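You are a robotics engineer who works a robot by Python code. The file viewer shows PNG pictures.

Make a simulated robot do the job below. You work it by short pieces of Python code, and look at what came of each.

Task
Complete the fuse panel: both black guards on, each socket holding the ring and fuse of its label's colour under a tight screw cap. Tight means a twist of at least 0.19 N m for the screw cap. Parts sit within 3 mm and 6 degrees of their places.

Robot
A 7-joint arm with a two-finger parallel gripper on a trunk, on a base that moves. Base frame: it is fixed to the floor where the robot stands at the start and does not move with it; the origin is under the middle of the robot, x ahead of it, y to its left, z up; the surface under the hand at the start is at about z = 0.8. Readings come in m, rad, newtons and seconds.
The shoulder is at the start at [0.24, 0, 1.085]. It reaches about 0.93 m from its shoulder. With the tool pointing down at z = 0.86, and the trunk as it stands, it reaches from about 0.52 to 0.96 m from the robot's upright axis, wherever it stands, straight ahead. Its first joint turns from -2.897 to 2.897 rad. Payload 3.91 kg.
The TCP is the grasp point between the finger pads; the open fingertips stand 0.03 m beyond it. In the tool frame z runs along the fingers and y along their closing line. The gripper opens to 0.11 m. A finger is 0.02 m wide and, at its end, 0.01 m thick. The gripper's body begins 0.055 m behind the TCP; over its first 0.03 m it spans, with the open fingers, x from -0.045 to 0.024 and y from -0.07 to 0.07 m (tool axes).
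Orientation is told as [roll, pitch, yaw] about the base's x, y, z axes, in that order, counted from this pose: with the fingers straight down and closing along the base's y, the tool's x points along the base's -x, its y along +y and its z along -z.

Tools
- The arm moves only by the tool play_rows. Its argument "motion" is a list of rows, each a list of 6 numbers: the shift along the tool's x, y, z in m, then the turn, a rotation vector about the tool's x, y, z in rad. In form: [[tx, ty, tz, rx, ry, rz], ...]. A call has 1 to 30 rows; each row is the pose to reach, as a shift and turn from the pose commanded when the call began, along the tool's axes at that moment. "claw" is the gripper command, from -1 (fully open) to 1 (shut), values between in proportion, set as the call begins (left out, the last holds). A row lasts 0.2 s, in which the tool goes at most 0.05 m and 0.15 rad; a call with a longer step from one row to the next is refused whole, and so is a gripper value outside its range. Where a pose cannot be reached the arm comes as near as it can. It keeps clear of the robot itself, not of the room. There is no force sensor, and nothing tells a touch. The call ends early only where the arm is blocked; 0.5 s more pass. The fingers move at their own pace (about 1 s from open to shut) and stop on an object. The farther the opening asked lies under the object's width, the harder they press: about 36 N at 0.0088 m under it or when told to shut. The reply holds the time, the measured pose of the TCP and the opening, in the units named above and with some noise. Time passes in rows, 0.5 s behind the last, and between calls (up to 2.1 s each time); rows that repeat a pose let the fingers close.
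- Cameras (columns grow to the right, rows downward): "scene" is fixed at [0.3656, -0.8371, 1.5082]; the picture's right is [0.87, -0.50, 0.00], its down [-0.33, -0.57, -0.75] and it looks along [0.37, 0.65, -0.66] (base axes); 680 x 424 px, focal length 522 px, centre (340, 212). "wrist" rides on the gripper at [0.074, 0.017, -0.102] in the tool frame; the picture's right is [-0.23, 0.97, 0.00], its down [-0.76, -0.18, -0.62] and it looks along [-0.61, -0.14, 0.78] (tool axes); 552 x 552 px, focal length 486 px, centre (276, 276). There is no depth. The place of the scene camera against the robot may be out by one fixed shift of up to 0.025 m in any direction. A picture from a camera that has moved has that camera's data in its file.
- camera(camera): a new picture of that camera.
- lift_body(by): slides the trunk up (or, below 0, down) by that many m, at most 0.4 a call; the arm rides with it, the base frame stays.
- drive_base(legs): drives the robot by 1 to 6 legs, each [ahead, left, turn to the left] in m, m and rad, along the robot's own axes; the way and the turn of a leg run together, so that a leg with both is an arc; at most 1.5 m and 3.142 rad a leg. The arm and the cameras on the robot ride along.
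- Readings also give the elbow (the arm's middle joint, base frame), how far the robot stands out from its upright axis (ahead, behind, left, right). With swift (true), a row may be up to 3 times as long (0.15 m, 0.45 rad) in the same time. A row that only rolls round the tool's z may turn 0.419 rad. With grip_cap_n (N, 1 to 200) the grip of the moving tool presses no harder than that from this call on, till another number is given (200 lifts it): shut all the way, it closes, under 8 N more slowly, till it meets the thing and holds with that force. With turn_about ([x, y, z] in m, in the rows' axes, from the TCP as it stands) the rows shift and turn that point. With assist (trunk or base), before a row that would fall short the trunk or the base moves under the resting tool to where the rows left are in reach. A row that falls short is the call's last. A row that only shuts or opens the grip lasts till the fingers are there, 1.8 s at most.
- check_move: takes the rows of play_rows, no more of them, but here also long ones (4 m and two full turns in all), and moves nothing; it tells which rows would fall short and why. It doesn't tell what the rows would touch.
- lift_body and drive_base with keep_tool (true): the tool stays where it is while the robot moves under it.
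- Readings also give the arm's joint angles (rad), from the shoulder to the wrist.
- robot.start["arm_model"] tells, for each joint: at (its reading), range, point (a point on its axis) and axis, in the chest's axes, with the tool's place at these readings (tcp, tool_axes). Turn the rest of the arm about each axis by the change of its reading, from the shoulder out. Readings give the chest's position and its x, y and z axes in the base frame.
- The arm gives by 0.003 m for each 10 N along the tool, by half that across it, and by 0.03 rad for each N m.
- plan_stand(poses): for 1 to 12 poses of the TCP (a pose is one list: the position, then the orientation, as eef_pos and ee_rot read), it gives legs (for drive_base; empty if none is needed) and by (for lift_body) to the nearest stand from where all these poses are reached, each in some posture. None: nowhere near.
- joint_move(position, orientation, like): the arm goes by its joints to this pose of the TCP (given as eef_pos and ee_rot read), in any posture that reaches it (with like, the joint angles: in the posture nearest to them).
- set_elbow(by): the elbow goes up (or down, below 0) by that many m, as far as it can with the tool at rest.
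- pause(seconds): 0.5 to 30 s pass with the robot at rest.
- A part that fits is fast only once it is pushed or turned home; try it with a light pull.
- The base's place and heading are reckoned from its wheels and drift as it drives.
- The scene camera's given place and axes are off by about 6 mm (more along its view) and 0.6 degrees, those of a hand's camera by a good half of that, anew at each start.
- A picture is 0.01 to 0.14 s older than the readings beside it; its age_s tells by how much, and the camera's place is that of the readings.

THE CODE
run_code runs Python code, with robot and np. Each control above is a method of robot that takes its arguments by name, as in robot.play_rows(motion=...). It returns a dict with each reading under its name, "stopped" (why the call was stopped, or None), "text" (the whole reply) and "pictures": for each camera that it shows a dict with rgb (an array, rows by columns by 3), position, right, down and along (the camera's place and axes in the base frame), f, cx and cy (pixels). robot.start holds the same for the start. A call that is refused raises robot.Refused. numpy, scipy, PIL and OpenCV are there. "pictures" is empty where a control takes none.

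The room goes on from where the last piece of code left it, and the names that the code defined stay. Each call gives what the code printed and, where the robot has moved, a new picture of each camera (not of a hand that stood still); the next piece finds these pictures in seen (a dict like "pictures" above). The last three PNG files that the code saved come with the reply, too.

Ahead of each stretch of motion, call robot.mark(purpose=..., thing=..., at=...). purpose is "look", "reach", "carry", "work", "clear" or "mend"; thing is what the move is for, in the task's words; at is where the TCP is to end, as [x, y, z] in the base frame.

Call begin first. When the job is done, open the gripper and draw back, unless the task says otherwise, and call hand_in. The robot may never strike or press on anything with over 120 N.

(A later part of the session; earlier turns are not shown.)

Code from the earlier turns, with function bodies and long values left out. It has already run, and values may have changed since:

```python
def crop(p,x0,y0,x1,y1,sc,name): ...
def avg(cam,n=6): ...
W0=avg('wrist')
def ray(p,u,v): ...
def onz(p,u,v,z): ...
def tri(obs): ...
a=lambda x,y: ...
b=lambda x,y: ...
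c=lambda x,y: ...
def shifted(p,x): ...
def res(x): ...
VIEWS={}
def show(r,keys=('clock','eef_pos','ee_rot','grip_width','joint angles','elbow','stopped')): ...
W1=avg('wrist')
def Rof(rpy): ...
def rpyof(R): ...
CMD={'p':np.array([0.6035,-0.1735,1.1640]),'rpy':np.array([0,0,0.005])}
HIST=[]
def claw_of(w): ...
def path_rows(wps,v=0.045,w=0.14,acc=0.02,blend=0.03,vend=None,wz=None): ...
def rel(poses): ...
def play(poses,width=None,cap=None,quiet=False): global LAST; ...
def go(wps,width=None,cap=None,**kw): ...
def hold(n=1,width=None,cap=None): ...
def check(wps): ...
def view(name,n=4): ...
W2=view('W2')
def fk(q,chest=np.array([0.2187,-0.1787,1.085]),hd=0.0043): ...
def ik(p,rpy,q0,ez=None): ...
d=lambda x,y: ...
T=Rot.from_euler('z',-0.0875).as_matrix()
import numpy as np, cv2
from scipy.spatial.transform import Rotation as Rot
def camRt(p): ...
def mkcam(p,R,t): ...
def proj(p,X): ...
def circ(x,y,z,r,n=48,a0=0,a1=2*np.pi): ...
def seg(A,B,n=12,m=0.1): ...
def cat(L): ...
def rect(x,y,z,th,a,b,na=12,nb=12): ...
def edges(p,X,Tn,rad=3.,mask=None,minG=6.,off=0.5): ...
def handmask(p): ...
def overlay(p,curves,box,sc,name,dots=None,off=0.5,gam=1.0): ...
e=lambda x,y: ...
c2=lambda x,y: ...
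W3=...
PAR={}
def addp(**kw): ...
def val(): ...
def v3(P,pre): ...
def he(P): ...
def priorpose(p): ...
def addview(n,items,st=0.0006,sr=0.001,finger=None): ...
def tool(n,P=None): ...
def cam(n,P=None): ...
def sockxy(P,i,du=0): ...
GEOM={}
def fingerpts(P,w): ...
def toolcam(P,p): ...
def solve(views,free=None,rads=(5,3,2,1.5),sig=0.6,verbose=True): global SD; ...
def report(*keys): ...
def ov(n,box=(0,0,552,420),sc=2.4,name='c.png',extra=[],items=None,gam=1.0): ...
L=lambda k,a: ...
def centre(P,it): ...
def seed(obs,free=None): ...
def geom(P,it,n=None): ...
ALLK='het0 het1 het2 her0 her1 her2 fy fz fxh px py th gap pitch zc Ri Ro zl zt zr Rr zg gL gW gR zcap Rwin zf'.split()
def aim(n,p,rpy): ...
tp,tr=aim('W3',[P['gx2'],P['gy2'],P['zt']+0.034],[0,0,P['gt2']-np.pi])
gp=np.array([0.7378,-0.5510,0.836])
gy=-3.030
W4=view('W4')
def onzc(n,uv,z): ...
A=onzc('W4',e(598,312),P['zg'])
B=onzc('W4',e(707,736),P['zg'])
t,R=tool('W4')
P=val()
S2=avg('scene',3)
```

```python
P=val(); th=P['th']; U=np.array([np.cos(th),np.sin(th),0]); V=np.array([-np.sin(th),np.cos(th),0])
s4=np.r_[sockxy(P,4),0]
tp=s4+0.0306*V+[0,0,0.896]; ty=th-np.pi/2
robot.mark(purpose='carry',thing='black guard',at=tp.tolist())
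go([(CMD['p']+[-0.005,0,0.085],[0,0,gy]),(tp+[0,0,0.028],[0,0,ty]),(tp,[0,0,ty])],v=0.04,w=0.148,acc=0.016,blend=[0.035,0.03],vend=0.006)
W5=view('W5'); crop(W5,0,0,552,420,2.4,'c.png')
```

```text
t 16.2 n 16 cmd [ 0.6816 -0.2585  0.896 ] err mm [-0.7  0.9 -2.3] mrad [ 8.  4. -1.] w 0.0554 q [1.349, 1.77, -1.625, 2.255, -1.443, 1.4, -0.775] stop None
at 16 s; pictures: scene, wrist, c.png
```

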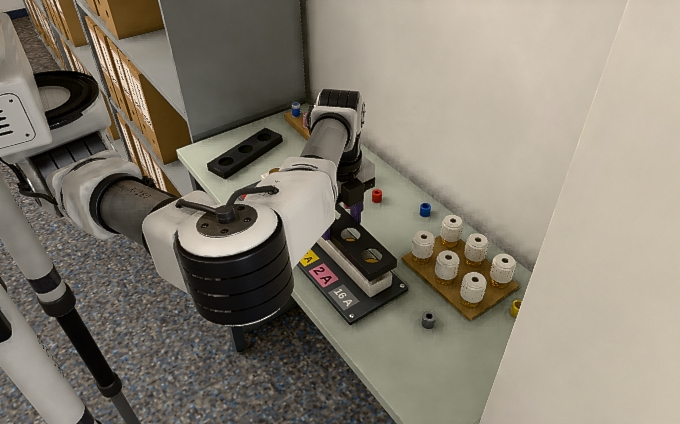

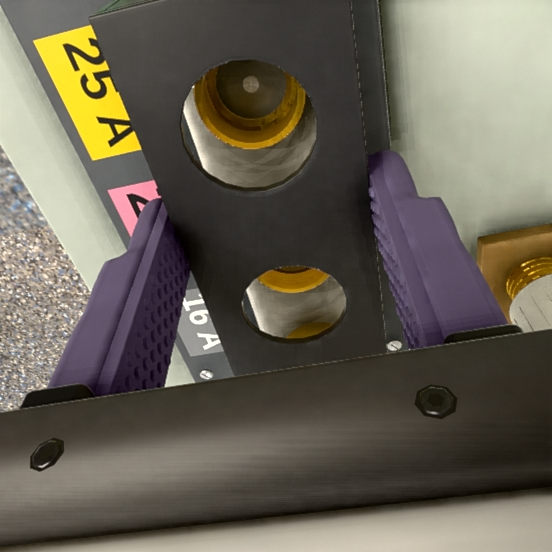

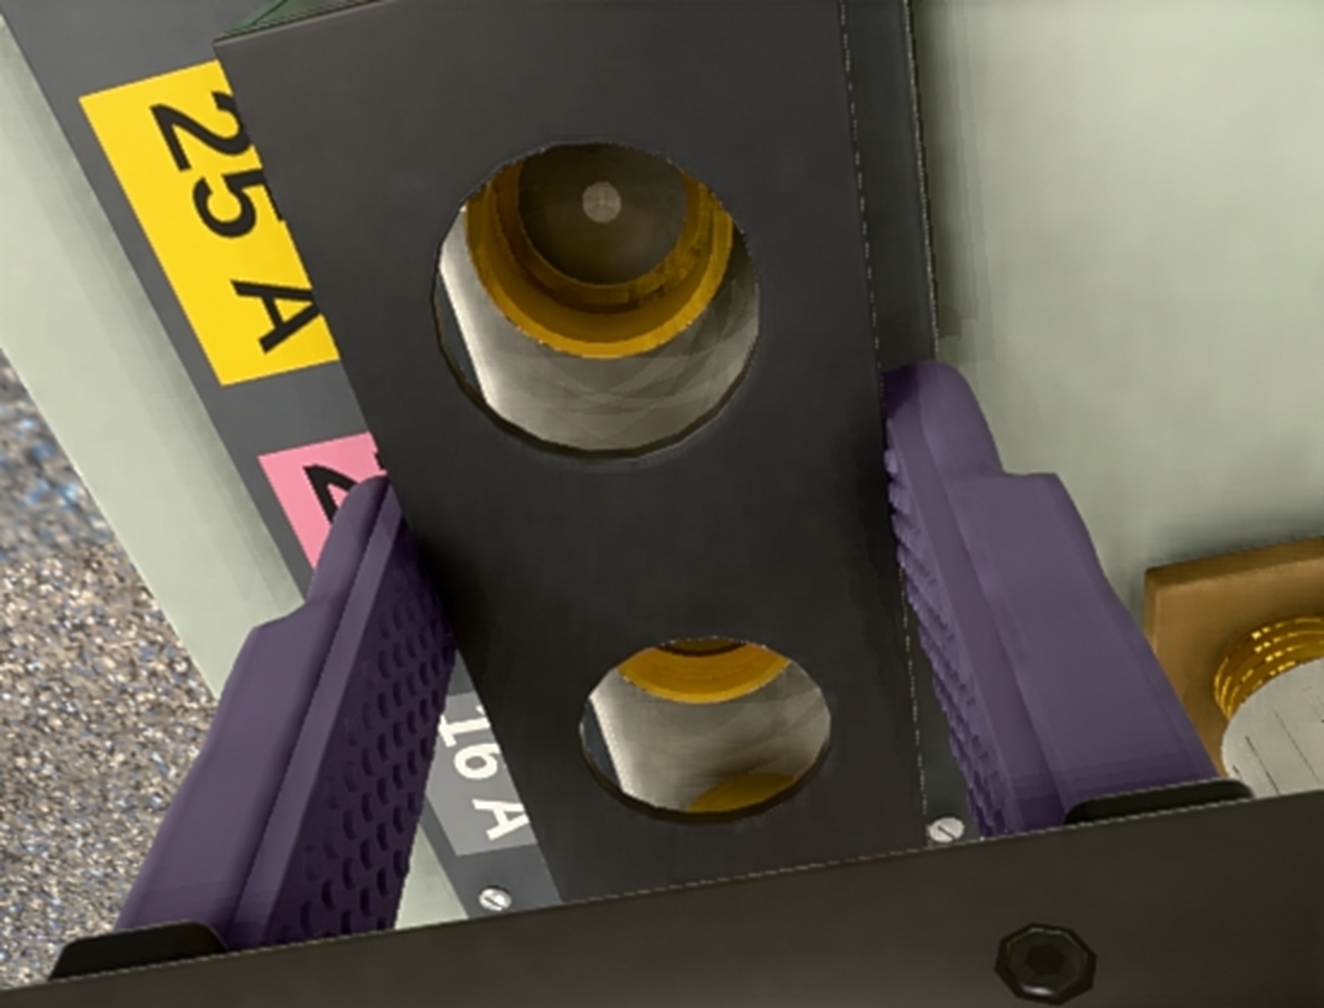

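```python
def heldframe(P,a,n):
    t,R=tool(n,P); Rg=R@Rot.from_rotvec(v3(P,'H'+a+'r')).as_matrix()
    return t+R@v3(P,'H'+a+'t'),Rg
def g_hguard(P,a,n):
    t,R=heldframe(P,a,n); L_,W_=P['gL']/2,P['gW']/2
    X,Tn=cat([seg([-L_,j*W_,0],[L_,j*W_,0],40,.03) for j in(-1,1)]+[seg([L_,-W_,0],[L_,W_,0],14)]+[circ(j*P['pitch'],0,0,P['gR'],36) for j in(-1,0,1)])
    return X@R.T+t,Tn@R.T
GEOM['hguard']=g_hguard
GEOM['pin']=lambda P,a,n:circ(*sockxy(P,int(a)),P['zpin'],P['Rpin'],12)
def g_seat(P,a,n):
    x,y=sockxy(P,int(a)); c=VIEWS[n]['position']; b=np.arctan2(y-c[1],x-c[0]); return circ(x,y,P['zfl'],P['Rs'],16,b-1.2,b+1.2)
GEOM['seat']=g_seat
addp(zpin=(0.841,0.005),Rpin=(0.0025,0.001),zfl=(0.840,0.005),Rs=(0.011,0.002))
def guardmask(n,a):
    P=val(); t,R=heldframe(P,a,n); c=cam(n); m=np.zeros((552,552),np.uint8); L_,W_=P['gL']/2,P['gW']/2
    K=np.array([[i*L_,j*W_,z] for i in(-1,1) for j in(-1,1) for z in(0,0.018)])@R.T+t
    cv2.fillConvexPoly(m,cv2.convexHull(proj(c,K).astype(np.int32)),1)
    for j in(-1,0,1): cv2.fillPoly(m,[proj(c,circ(j*0.06,0,0,P['gR'],36)[0]@R.T+t).astype(np.int32)],0)
    return cv2.dilate(m,np.ones((9,9)))>0
src=open('lib2.py').read().replace("edges(c,X,Tn,rad,p['mask'])","edges(c,X,Tn,rad,p['mask'] if it[0]=='h' or p.get('mask2') is None else p['mask']|p['mask2'])")
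i0=src.index('def solve'); i1=src.index('def report'); open('lib2.py','w').write(src); exec(src[i0:i1])
addp(Hg2t0=(-0.0306,.002),Hg2t1=(-0.0004,.002),Hg2t2=(0.016,.0005),Hg2r0=(0,.005),Hg2r1=(0,.01),Hg2r2=(0.017,.02))
addview('W5',['hguard:g2','lab:3','lab:4','lab:5','sock:3','sock:4','socko:3','socko:4','pin:3','seat:3'])
W5['mask2']=guardmask('W5','g2')
ov('W5',name='a.png')
W5['items']=['hguard:g2','lab:3','lab:4','lab:5']
solve(['W5'],free=lambda k:k.startswith(('W5','Hg2')),rads=(6,4,2))
W5['items']+=['sock:3','sock:4','socko:3','socko:4']
ov('W5',name='c.png',items=W5['items']+['pin:3','seat:3'])
report(*[k for k in PAR if k.startswith('Hg2')])
```

```text
W5 n 148 med 0.39 dt [ 0.91 -0.54 -0.55] dr [ 0.3 -0.3  0.1]
Hg2t0=-30.47±0.05  Hg2t1=-0.50±0.04  Hg2t2=17.12±0.10  Hg2r0=3.41±3.55  Hg2r1=10.63±2.31  Hg2r2=17.59±0.78
at 16 s; pictures: a.png, c.png
```

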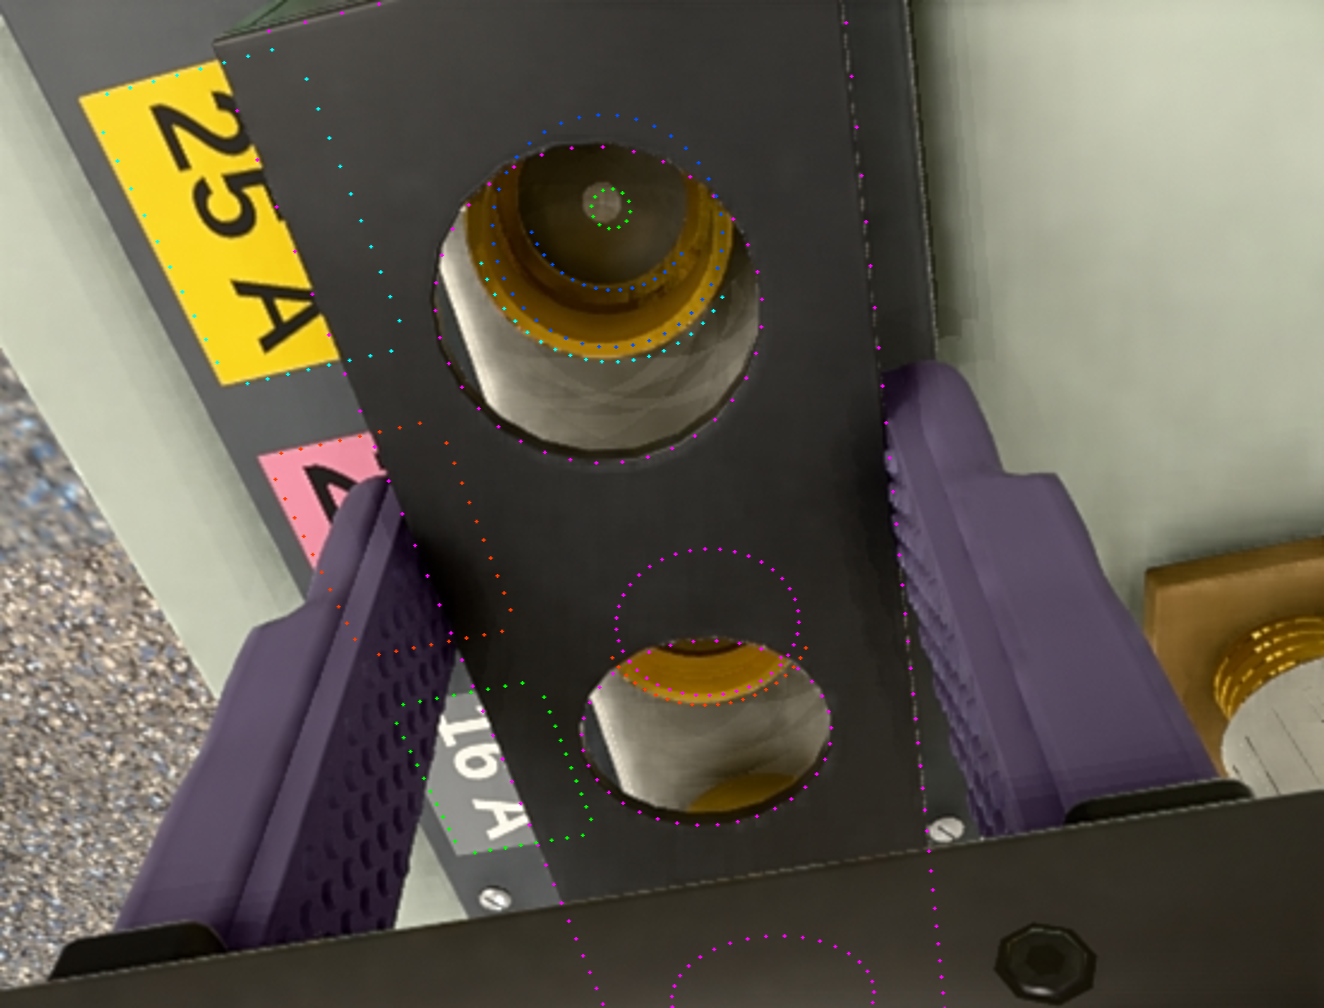

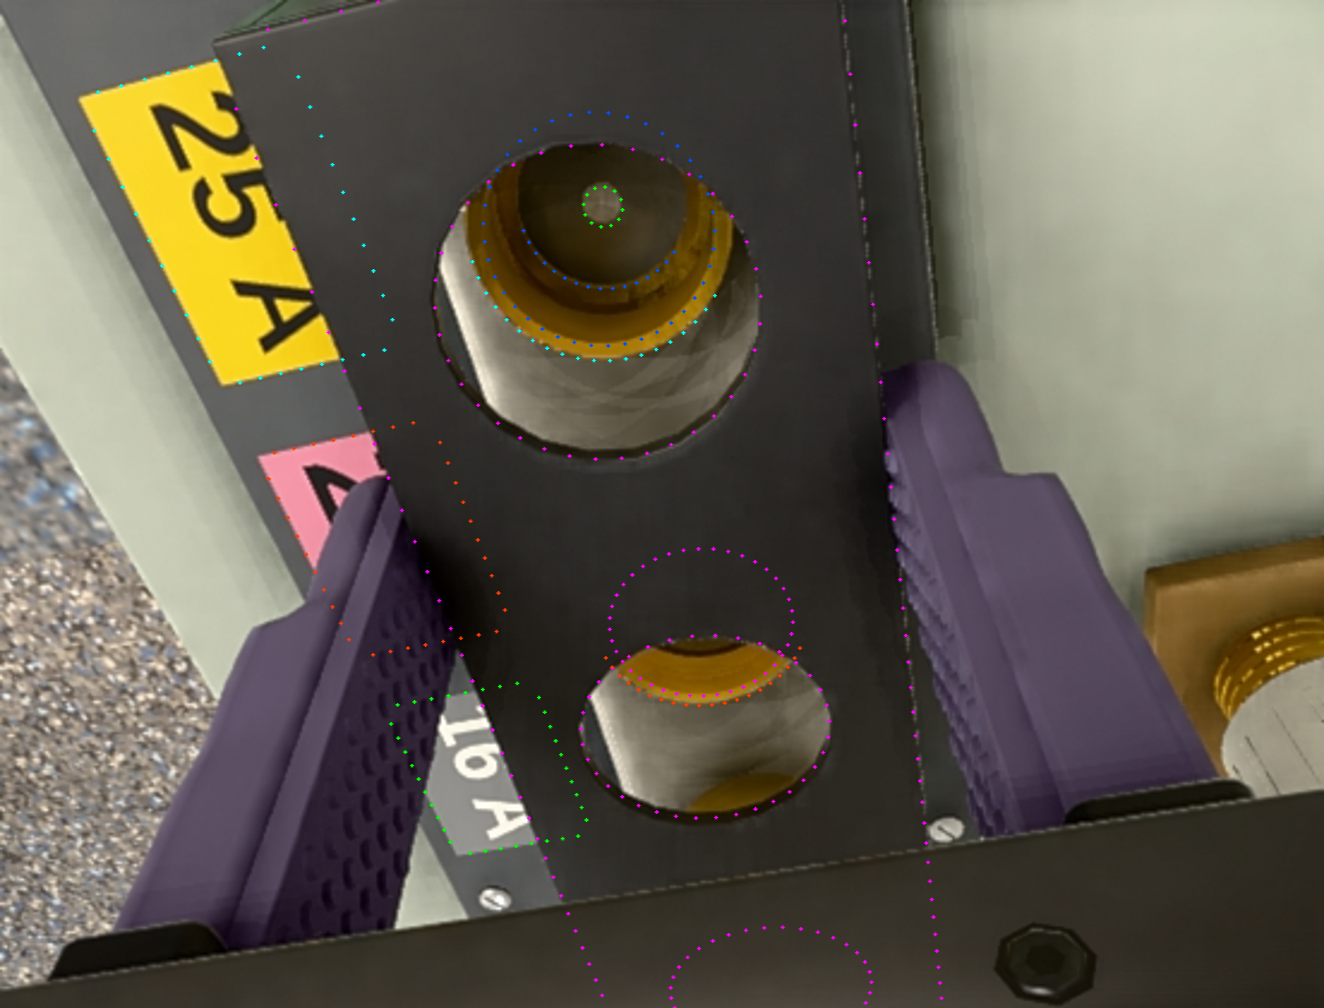

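```python
W5['items']=['lab:3','lab:4','lab:5','sock:3','sock:4','socko:3','socko:4','pin:3','seat:3']
BV=['W0','W1','W2','W3','W4','W5']
solve(BV,rads=(2,1.5,1.2)); report(*ALLK,'zpin','Rpin','zfl','Rs')
P=val(); t4,R4=tool('W4'); t5,R5=tool('W5')
Gt=R4.T@(np.array([P['gx2b'],P['gy2b'],P['zg']])-t4); GR=R4.T@Rot.from_euler('z',P['gt2b']).as_matrix()
gc=t5+R5@Gt; gr=Rot.from_matrix(R5@GR).as_euler('xyz')
print('tool',t5,rpyof(R5),'guard',gc,gr,'target',sockxy(P,4),P['th']+np.pi/2)
for j in(-1,0,1):
    h=t5+R5@(Gt+GR@[j*0.06,0,0]); d_=h-np.r_[sockxy(P,4-j),P['zc']]; print(j,(T@d_*1e3).round(2))
print(fk(LAST['joint angles'])[0],rpyof(fk(LAST['joint angles'])[1]))
```

```text
W0 n 663 med 0.14 dt [-2.24  4.56  0.62] dr [-0.1 -0.2  4.6]
W1 n 764 med 0.14 dt [-0.54 -0.14 -0.14] dr [0.5 0.4 0.3]
W2 n 430 med 0.13 dt [-0.14 -0.52 -0.29] dr [-0.6  0.3 -0.1]
W3 n 138 med 0.23 dt [0.42 0.32 0.13] dr [-0.2  0.7  0.1]
W4 n 88 med 0.29 dt [-0.43  0.65 -0.09] dr [0.  0.4 0.1]
W5 n 130 med 0.12 dt [ 0.47 -0.44 -0.16] dr [ 0.4 -0.1 -0.6]
het0=-0.39±0.41  het1=-0.10±0.20  het2=3.99±0.76  her0=-1.31±0.90  her1=-3.67±1.02  her2=-4.44±1.31  fy=0.86±0.24  fz=29.88±0.49  fxh=9.85±0.10  px=674.46±0.40  py=-192.30±0.41  th=100.10±1.40  gap=74.03±0.14  pitch=59.99±0.09  zc=851.82±0.74  Ri=13.88±0.03  Ro=15.87±0.05  zl=810.09±0.75  zt=800.68±0.77  zr=820.18±0.76  Rr=10.48±0.05  zg=818.75±0.77  gL=183.51±0.31  gW=55.79±0.11  gR=16.77±0.04  zcap=863.56±0.83  Rwin=5.53±0.05  zf=852.17±1.14  zpin=839.92±0.80  Rpin=2.47±0.06  zfl=839.32±1.13  Rs=10.91±0.27
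tool [ 0.6817 -0.2585  0.8942] [-0.002   0.0073 -1.4737] guard [ 0.6842 -0.2891  0.8775] [ 0.003  -0.0031  1.6511] target (np.float64(0.6841545834997304), np.float64(-0.2888239385004324)) 1.6708978996998525
-1 [-1.18 -0.33 25.52]
0 [ 0.01 -0.32 25.7 ]
1 [ 1.2  -0.3  25.89]
[ 0.6815 -0.2578  0.8937] [-0.0016  0.0068 -1.473 ]
at 16 s; pictures: none, as the robot has not moved
```

```python
p=avg('wrist',2); print(p['position'],W5['position'],p['along'],W5['along'])
g0=cv2.cvtColor(W5['rgb'],cv2.COLOR_RGB2GRAY); g1=cv2.cvtColor(p['rgb'],cv2.COLOR_RGB2GRAY)
pts=np.float32([[34,41],[92,160],[108,190],[205,374],[394,346],[250,84],[478,238]]).reshape(-1,1,2)
q1,st,_=cv2.calcOpticalFlowPyrLK(g0,g1,pts,None,winSize=(15,15)); print((q1-pts).reshape(-1,2))
for cp,cr,r in HIST:
    pf,Rf,_=fk(r['joint angles']); print(r['clock'],((pf-cp)*1e3).round(1),((np.array(r['eef_pos'])-cp)*1e3).round(1),(Rot.from_matrix(Rf@Rof(cr).T).as_rotvec()*1e3).round(1),r['chest position'])
```

```text
[ 0.6912 -0.1839  1.0001] [ 0.6912 -0.1839  1.0001] [-0.0839 -0.6131 -0.7855] [-0.0839 -0.6131 -0.7855]
[[-0.2906 -0.1246]
 [-0.1222  0.2283]
 [-0.3318 -0.148 ]
 [ 0.0041  0.0133]
 [-0.0005  0.0002]
 [-0.1188 -0.0759]
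 [ 0.399   0.1763]]
4.7 [-0.1 -0.2  1.8] [ 0.6 -0.   0.3] [-0.7  1.6  1. ] [0.2193, -0.1787, 1.084]
9.8 [-1.7 -0.8 -1.1] [-1.6 -0.6 -0.7] [ 3.9  2.1 -3.4] [0.2195, -0.1784, 1.0861]
11.1 [-0.4  0.7 -2.3] [ 0.4  0.7 -2.4] [ 0.6 -3.5  1.5] [0.2194, -0.1784, 1.0861]
12.6 [-0.5 -0.5 -0.7] [ 0.3 -0.3 -0.6] [-1.2 -5.6  0.7] [0.2194, -0.1784, 1.0861]
16.2 [-0.   0.7 -2.3] [-0.7  0.9 -2.3] [ 6.6  2.3 -1.3] [0.2194, -0.1784, 1.0861]
at 16 s; pictures: none, as the robot has not moved
```

```python
tp=CMD['p']-0.0006*U+0.0005*V+[0,0,-0.0185]; ty=CMD['rpy'][2]+0.0195
robot.mark(purpose='carry',thing='black guard',at=tp.tolist())
go([(tp,[0,0,ty])],v=0.008,acc=0.008,vend=0.002,w=0.03)
W6=view('W6')
def guardfit(n,a,items):
    addview(n,items); VIEWS[n]['mask2']=guardmask(n,a)
    solve([n],free=lambda k:k.startswith(n+'t') or k.startswith(n+'r'),rads=(5,3,2,1.5))
def guarderr(n,mid):
    P=val(); t,R=tool(n); print('tool',t,rpyof(R),'cmd',VIEWS[n]['cmd'])
    for j in(-1,0,1):
        h=t+R@(Gt+GR@[j*0.06,0,0]); k=np.argmin([np.linalg.norm(h[:2]-sockxy(P,i)) for i in range(6)]); d_=h-np.r_[sockxy(P,k),P['zc']]; print(k,(np.array([U@d_,V@d_,d_[2]])*1e3).round(2))
for i in range(3): PAR['Hg2t%d'%i][0]=Gt[i]
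guardfit('W6','g2',['lab:3','lab:4','lab:5','sock:3','sock:4','socko:3','socko:4','pin:3','seat:3'])
guarderr('W6',4); ov('W6',items=W6['items']+['hguard:g2'])
```

```text
t 17.5 n 4 cmd [ 0.6809 -0.2581  0.8775] err mm [ 0.7  2.  -1.5] mrad [ 2.  0. -1.] w 0.0553 q [1.339, 1.752, -1.669, 2.258, -1.491, 1.381, -0.78] stop None
W6 n 150 med 0.24 dt [-0.21 -0.29  0.29] dr [-0.3  1.2  0.7]
tool [ 0.6812 -0.2575  0.8768] [-0.0017  0.0009 -1.4535] cmd (array([ 0.6809, -0.2581,  0.8775]), array([ 0.    ,  0.    , -1.4522]))
5 [0.29 0.63 8.71]
4 [0.27 0.64 8.52]
3 [0.25 0.65 8.33]
at 17 s; pictures: scene, wrist, c.png
```

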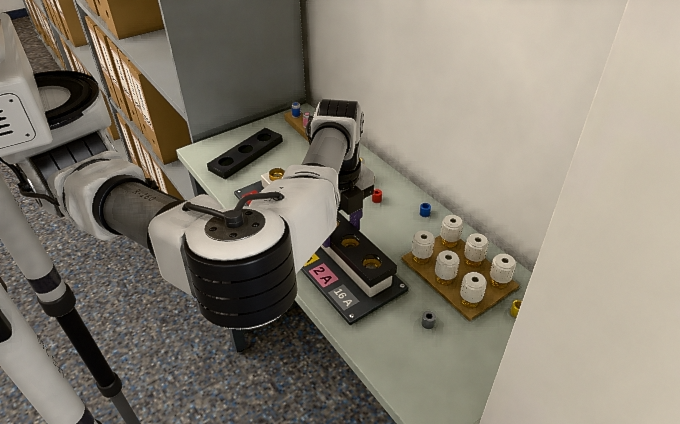

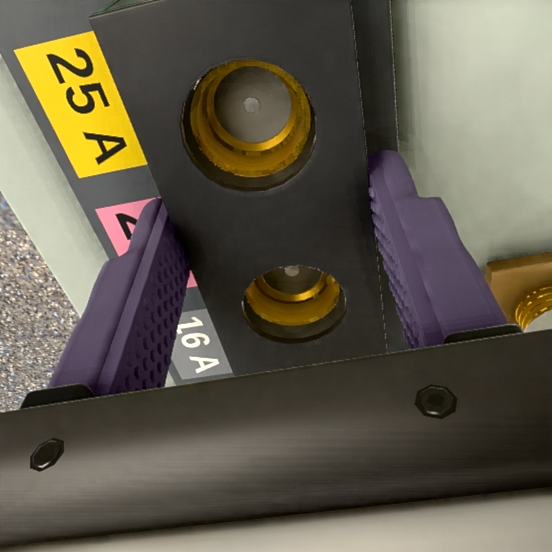

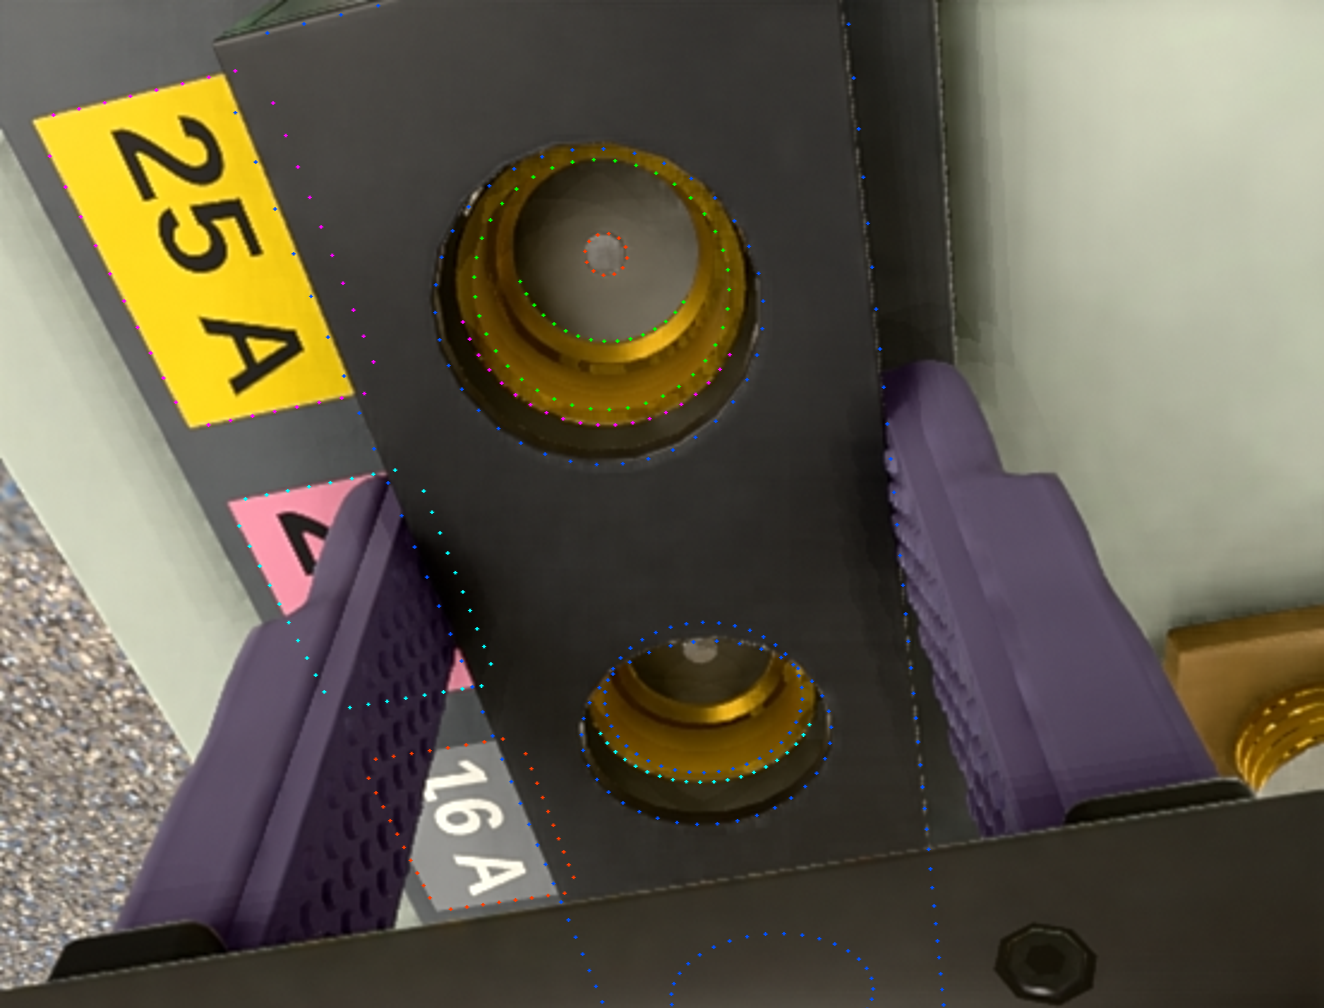

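```python
p0=CMD['p']-0.00025*U-0.0005*V; o_=CMD['rpy'].copy()
robot.mark(purpose='work',thing='black guard',at=(p0+[0,0,-0.022]).tolist())
play([np.r_[p0+[0,0,-dz],o_] for dz in(0.002,0.006,0.010,0.014,0.018,0.021,0.022)])
W7=view('W7')
guardfit('W7','g2',['lab:3','lab:4','lab:5','sock:3','sock:4','socko:3','socko:4','pin:3','seat:3'])
guarderr('W7',4); ov('W7',items=W7['items']+['hguard:g2'])
```

```text
t 18.9 n 7 cmd [ 0.6807 -0.2586  0.8555] err mm [-0.7  1.5  4.3] mrad [ 2. -1. -4.] w 0.0553 q [1.335, 1.73, -1.714, 2.257, -1.534, 1.356, -0.775] stop None
W7 n 104 med 0.18 dt [-0.12 -1.03  0.33] dr [ 0.8  0.9 -0.2]
tool [ 0.6806 -0.259   0.8593] [ 0.0002  0.0043 -1.4557] cmd (array([ 0.6807, -0.2586,  0.8555]), array([ 0.    ,  0.    , -1.4522]))
5 [-0.64 -0.75 -9.07]
4 [-0.53 -0.74 -9.06]
3 [-0.43 -0.73 -9.05]
at 19 s; pictures: scene, wrist, c.png
```

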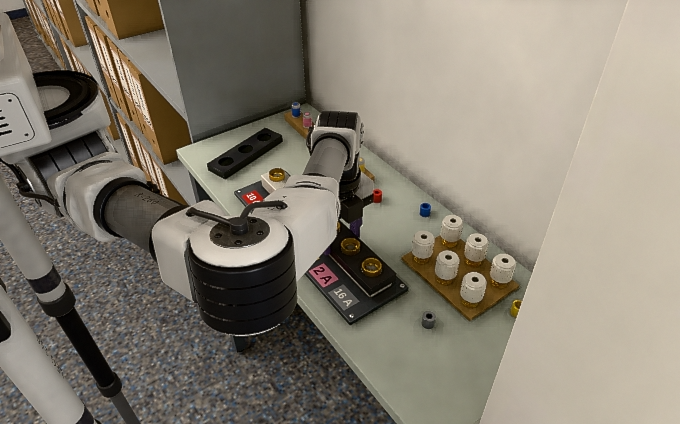

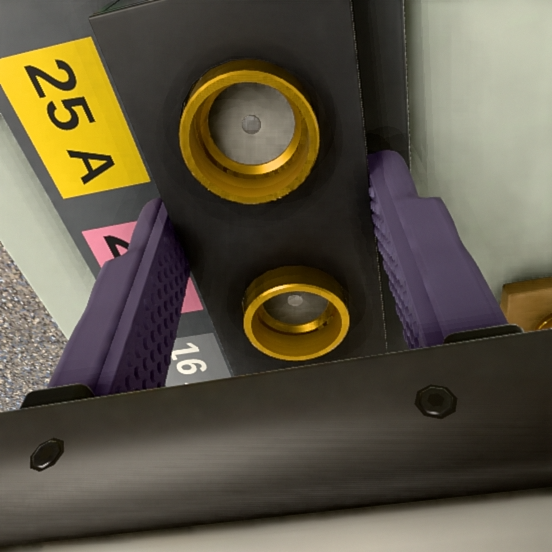

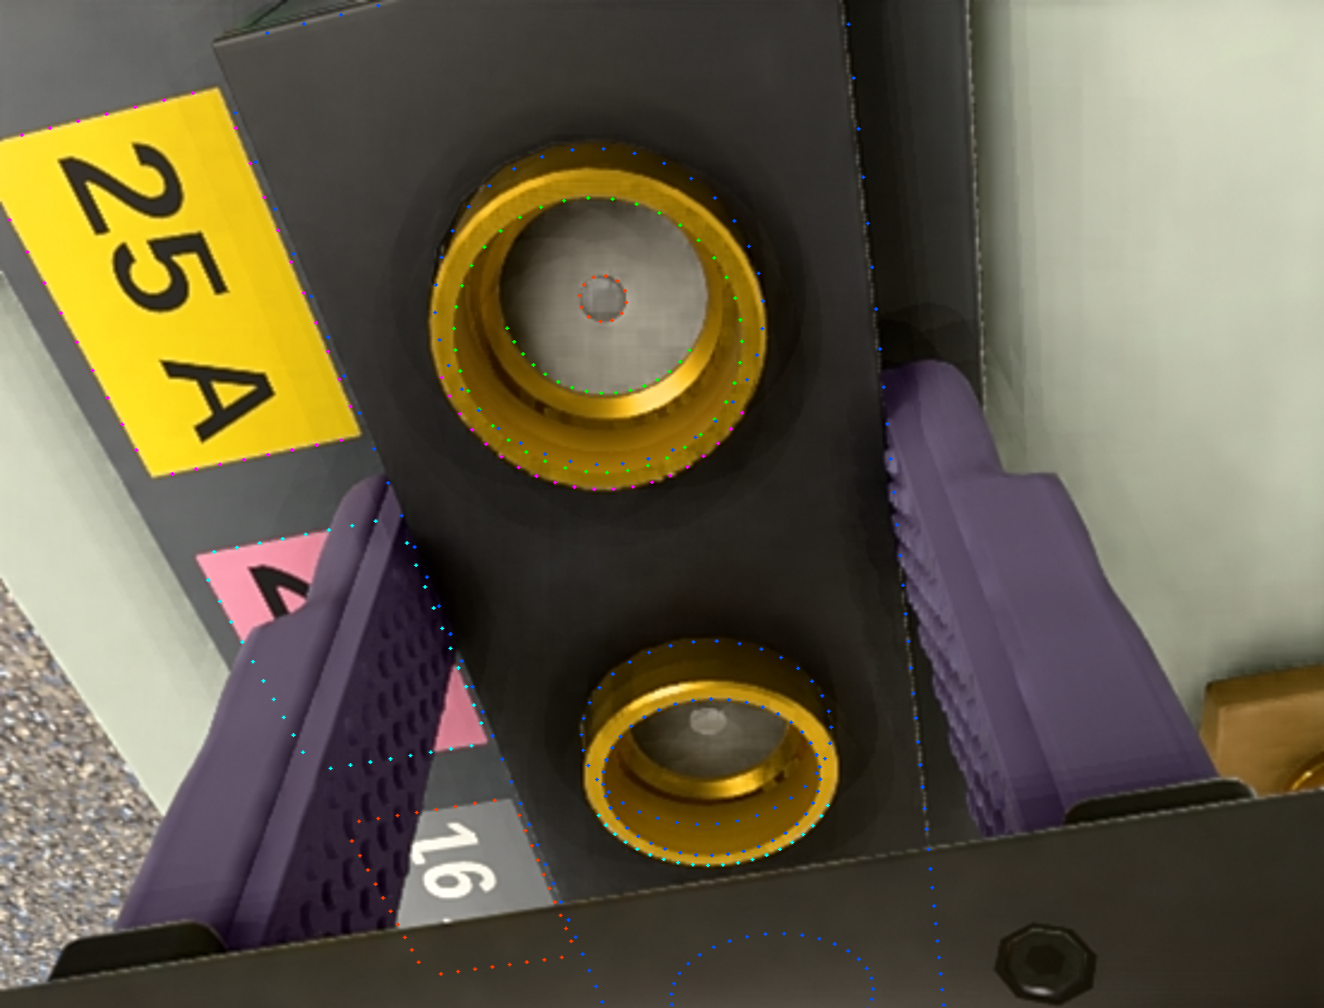

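```python
def g_sockb(P,a,n):
    x,y=sockxy(P,int(a)); c=VIEWS[n]['position']; b=np.arctan2(y-c[1],x-c[0])+np.pi; return circ(x,y,P['zb'],P['Ro'],16,b-1.,b+1.)
GEOM['sockb']=g_sockb; addp(zb=(0.8405,0.005))
W0['items']+=L('sockb',[0,1,2]); W1['items']+=L('sockb',range(6)); W2['items']+=L('sockb',[4,5]); W5['items']+=['sockb:5']
BV+=['W6','W7']
solve(BV,rads=(2,1.5,1.2)); report(*ALLK,'zpin','Rpin','zfl','Rs','zb')
P=val(); t4,R4=tool('W4')
Gt=R4.T@(np.array([P['gx2b'],P['gy2b'],P['zg']])-t4); GR=R4.T@Rot.from_euler('z',P['gt2b']).as_matrix()
guarderr('W7',4)
t,R=tool('W5')
cur=[(circ(j*0.06,0,-dz,P['gR'],60)[0]@GR.T+Gt)@R.T+t for dz in(0,0.002,0.003) for j in (0,)]
overlay(cam('W5'),cur,(230,255,360,355),9,'a.png',gam=0.6)
S2=avg('scene',4); crop(S2,300,210,420,330,9,'b.png')
```

```text
W0 n 711 med 0.13 dt [-2.16  4.98  0.64] dr [ 0.  -0.4  4.3]
W1 n 860 med 0.14 dt [-0.51  0.09 -0.11] dr [0.7 0.2 0.1]
W2 n 460 med 0.13 dt [-0.22 -0.38 -0.32] dr [-0.6  0.3 -0.1]
W3 n 138 med 0.23 dt [0.52 0.34 0.06] dr [-0.2  0.7  0.1]
W4 n 86 med 0.29 dt [-0.3   0.67 -0.21] dr [-0.   0.4  0.1]
W5 n 140 med 0.13 dt [ 0.5  -0.19 -0.32] dr [ 0.6 -0.6 -0.8]
W6 n 146 med 0.2 dt [-0.15  0.02  0.19] dr [-0.3  0.6  0.5]
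W7 n 102 med 0.11 dt [-0.07 -0.7   0.18] dr [ 0.6  0.3 -0.3]
het0=-0.52±0.36  het1=-0.08±0.19  het2=4.08±0.73  her0=-1.24±0.84  her1=-3.30±0.79  her2=-4.17±1.24  fy=0.81±0.23  fz=29.87±0.49  fxh=9.83±0.09  px=674.54±0.31  py=-192.06±0.36  th=99.62±1.28  gap=74.03±0.13  pitch=60.03±0.08  zc=851.53±0.69  Ri=13.92±0.03  Ro=15.91±0.04  zl=809.74±0.70  zt=800.35±0.72  zr=819.87±0.71  Rr=10.49±0.05  zg=818.42±0.72  gL=183.60±0.29  gW=55.83±0.11  gR=16.78±0.04  zcap=863.25±0.78  Rwin=5.54±0.05  zf=851.90±1.10  zpin=839.69±0.71  Rpin=2.48±0.03  zfl=839.33±0.79  Rs=10.91±0.14  zb=839.61±0.70
tool [ 0.6806 -0.2587  0.8592] [ 0.0008  0.004  -1.4557] cmd (array([ 0.6807, -0.2586,  0.8555]), array([ 0.    ,  0.    , -1.4522]))
5 [-0.61 -0.74 -9.12]
4 [-0.53 -0.78 -9.12]
3 [-0.44 -0.81 -9.13]
at 19 s; pictures: a.png, b.png
```

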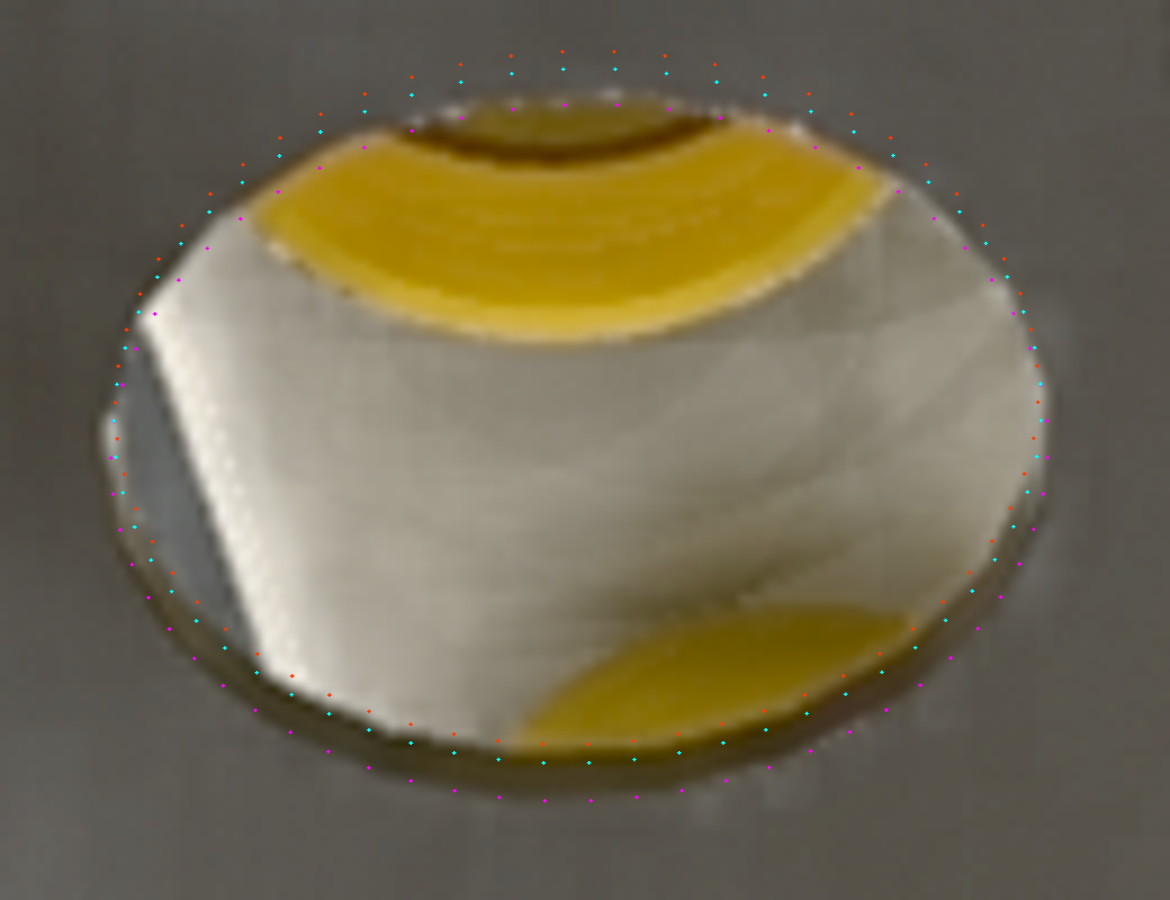

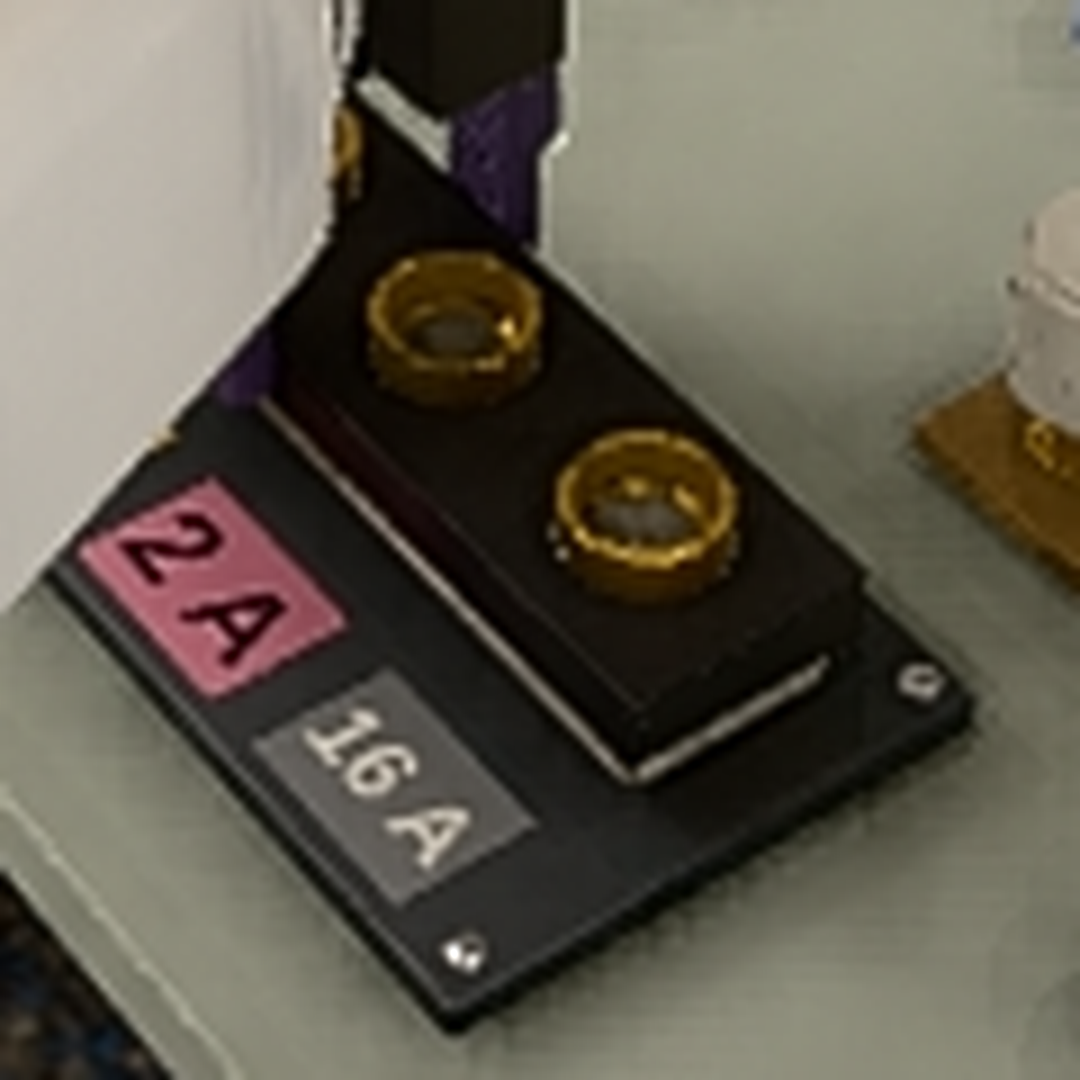

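```python
p0=CMD['p'].copy()+0.0004*U+0.0005*V; o_=CMD['rpy'].copy()
robot.mark(purpose='work',thing='black guard',at=[p0[0],p0[1],0.862])
play([np.r_[p0[:2],z,o_] for z in(0.8525,0.8515,0.856,0.860,0.862)])
W8=view('W8')
guardfit('W8','g2',['lab:3','lab:4','lab:5','sock:3','sock:4','socko:3','socko:4','pin:3','seat:3'])
guarderr('W8',4); ov('W8',items=W8['items']+['hguard:g2'])
```

```text
t 20.2 n 5 cmd [ 0.6811 -0.2581  0.862 ] err mm [-1.3 -0.3 -0.8] mrad [ 2. -2. -2.] w 0.0553 q [1.335, 1.735, -1.707, 2.258, -1.527, 1.36, -0.775] stop None
W8 n 107 med 0.14 dt [ 0.25  0.07 -0.2 ] dr [ 0.6  0.9 -0. ]
tool [ 0.6807 -0.2586  0.8611] [-0.0004  0.0027 -1.455 ] cmd (array([ 0.6811, -0.2581,  0.862 ]), array([ 0.    ,  0.    , -1.4522]))
5 [-0.52 -0.67 -7.08]
4 [-0.47 -0.7  -7.17]
3 [-0.42 -0.74 -7.25]
at 20 s; pictures: scene, wrist, c.png
```

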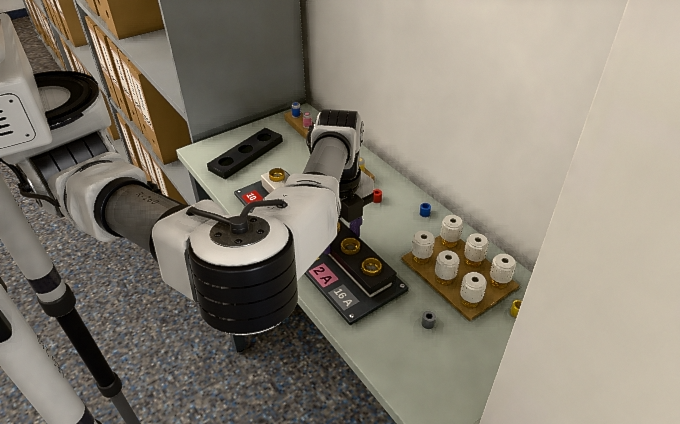

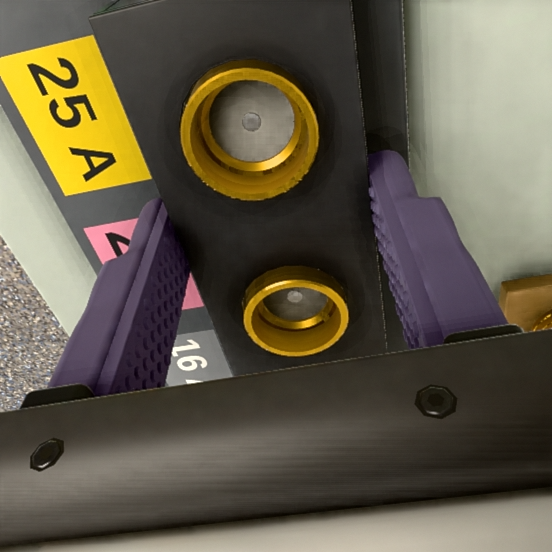

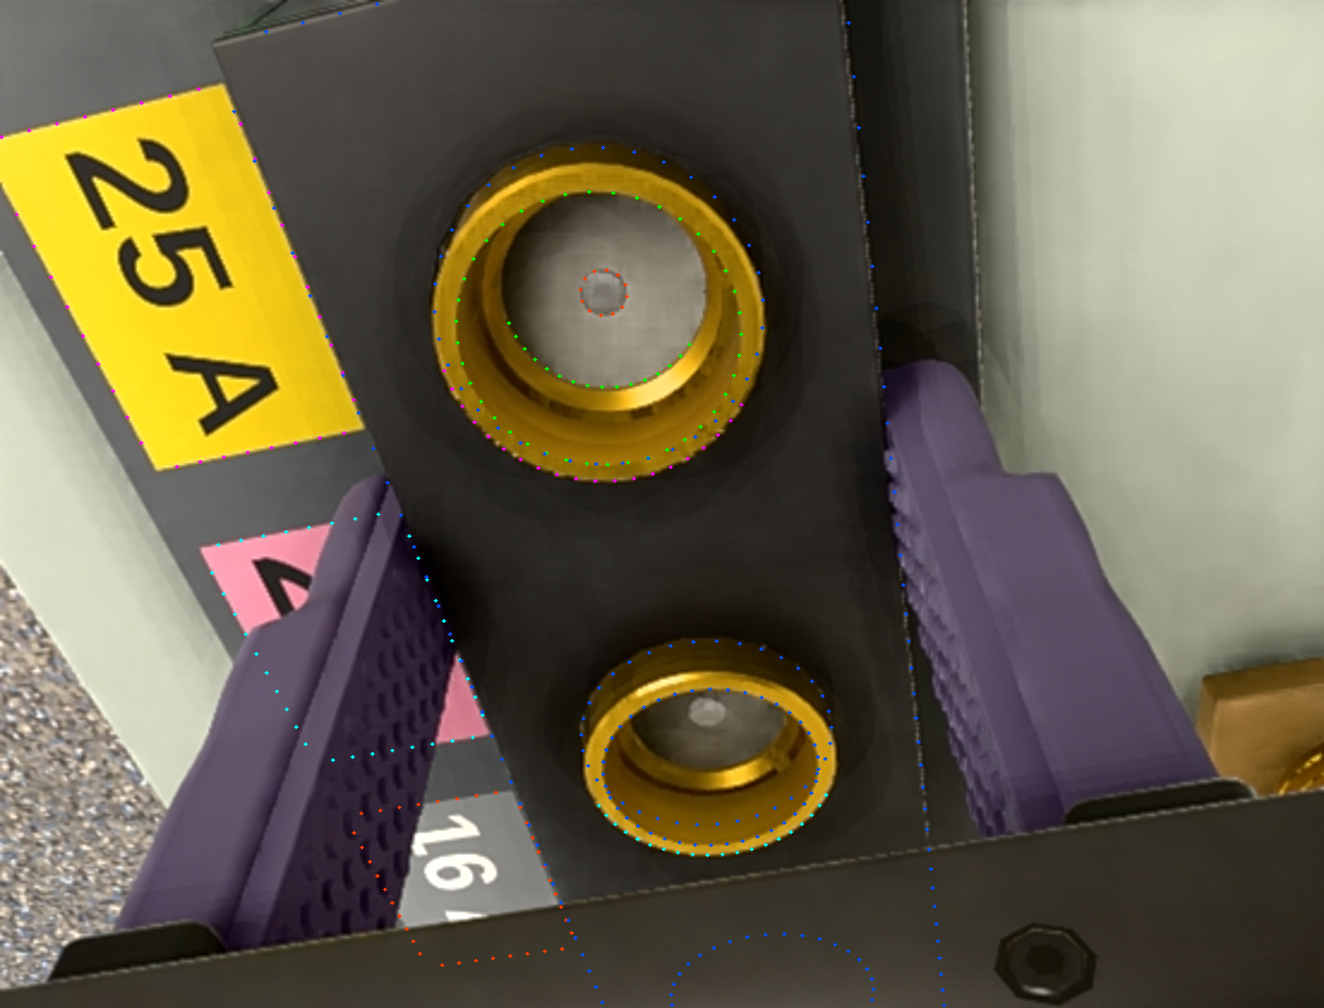

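```python
p0=CMD['p'].copy(); o_=CMD['rpy'].copy()
robot.mark(purpose='work',thing='black guard',at=[p0[0],p0[1],0.859])
play([np.r_[p0[:2],z,o_] for z in(0.857,0.852,0.848,0.853,0.8585)])
P=val(); print(P['gx1'],P['gy1'],P['gt1'])
robot.mark(purpose='clear',thing='black guard',at=[p0[0],p0[1],0.92])
hold(1,width=0.082)
tp=np.array([P['gx1'],P['gy1'],0.90])
robot.mark(purpose='reach',thing='black guard',at=tp.tolist())
go([(np.r_[p0[:2],0.925],o_),(tp+[0,0,0.025],[0,0,P['gt1']]),(tp,[0,0,P['gt1']])],v=0.045,w=0.148,acc=0.018,blend=[0.03,0.03],vend=0.008)
W9=view('W9'); addview('W9',['guard:1']); ov('W9')
```

```text
t 21.5 n 5 cmd [ 0.6811 -0.2581  0.8585] err mm [-0.4 -0.2 -0.3] mrad [-1. -3. -4.] w 0.0553 q [1.335, 1.735, -1.714, 2.26, -1.536, 1.354, -0.771] stop None
0.6505123977973207 0.1219828594605769 0.3908051938948757
t 22.3 n 1 cmd [ 0.6811 -0.2581  0.8585] err mm [ 0.3 -0.3 -1.9] mrad [-1. -3. -4.] w 0.0822 q [1.335, 1.731, -1.719, 2.262, -1.541, 1.353, -0.77] stop None
t 26.2 n 17 cmd [0.6505 0.122  0.9   ] err mm [ 1.7  1.8 -1.2] mrad [ 1. -3.  2.] w 0.0822 q [0.269, 1.71, -1.609, 1.998, -1.461, 1.477, -1.808] stop None
at 26 s; pictures: scene, wrist, c.png
```

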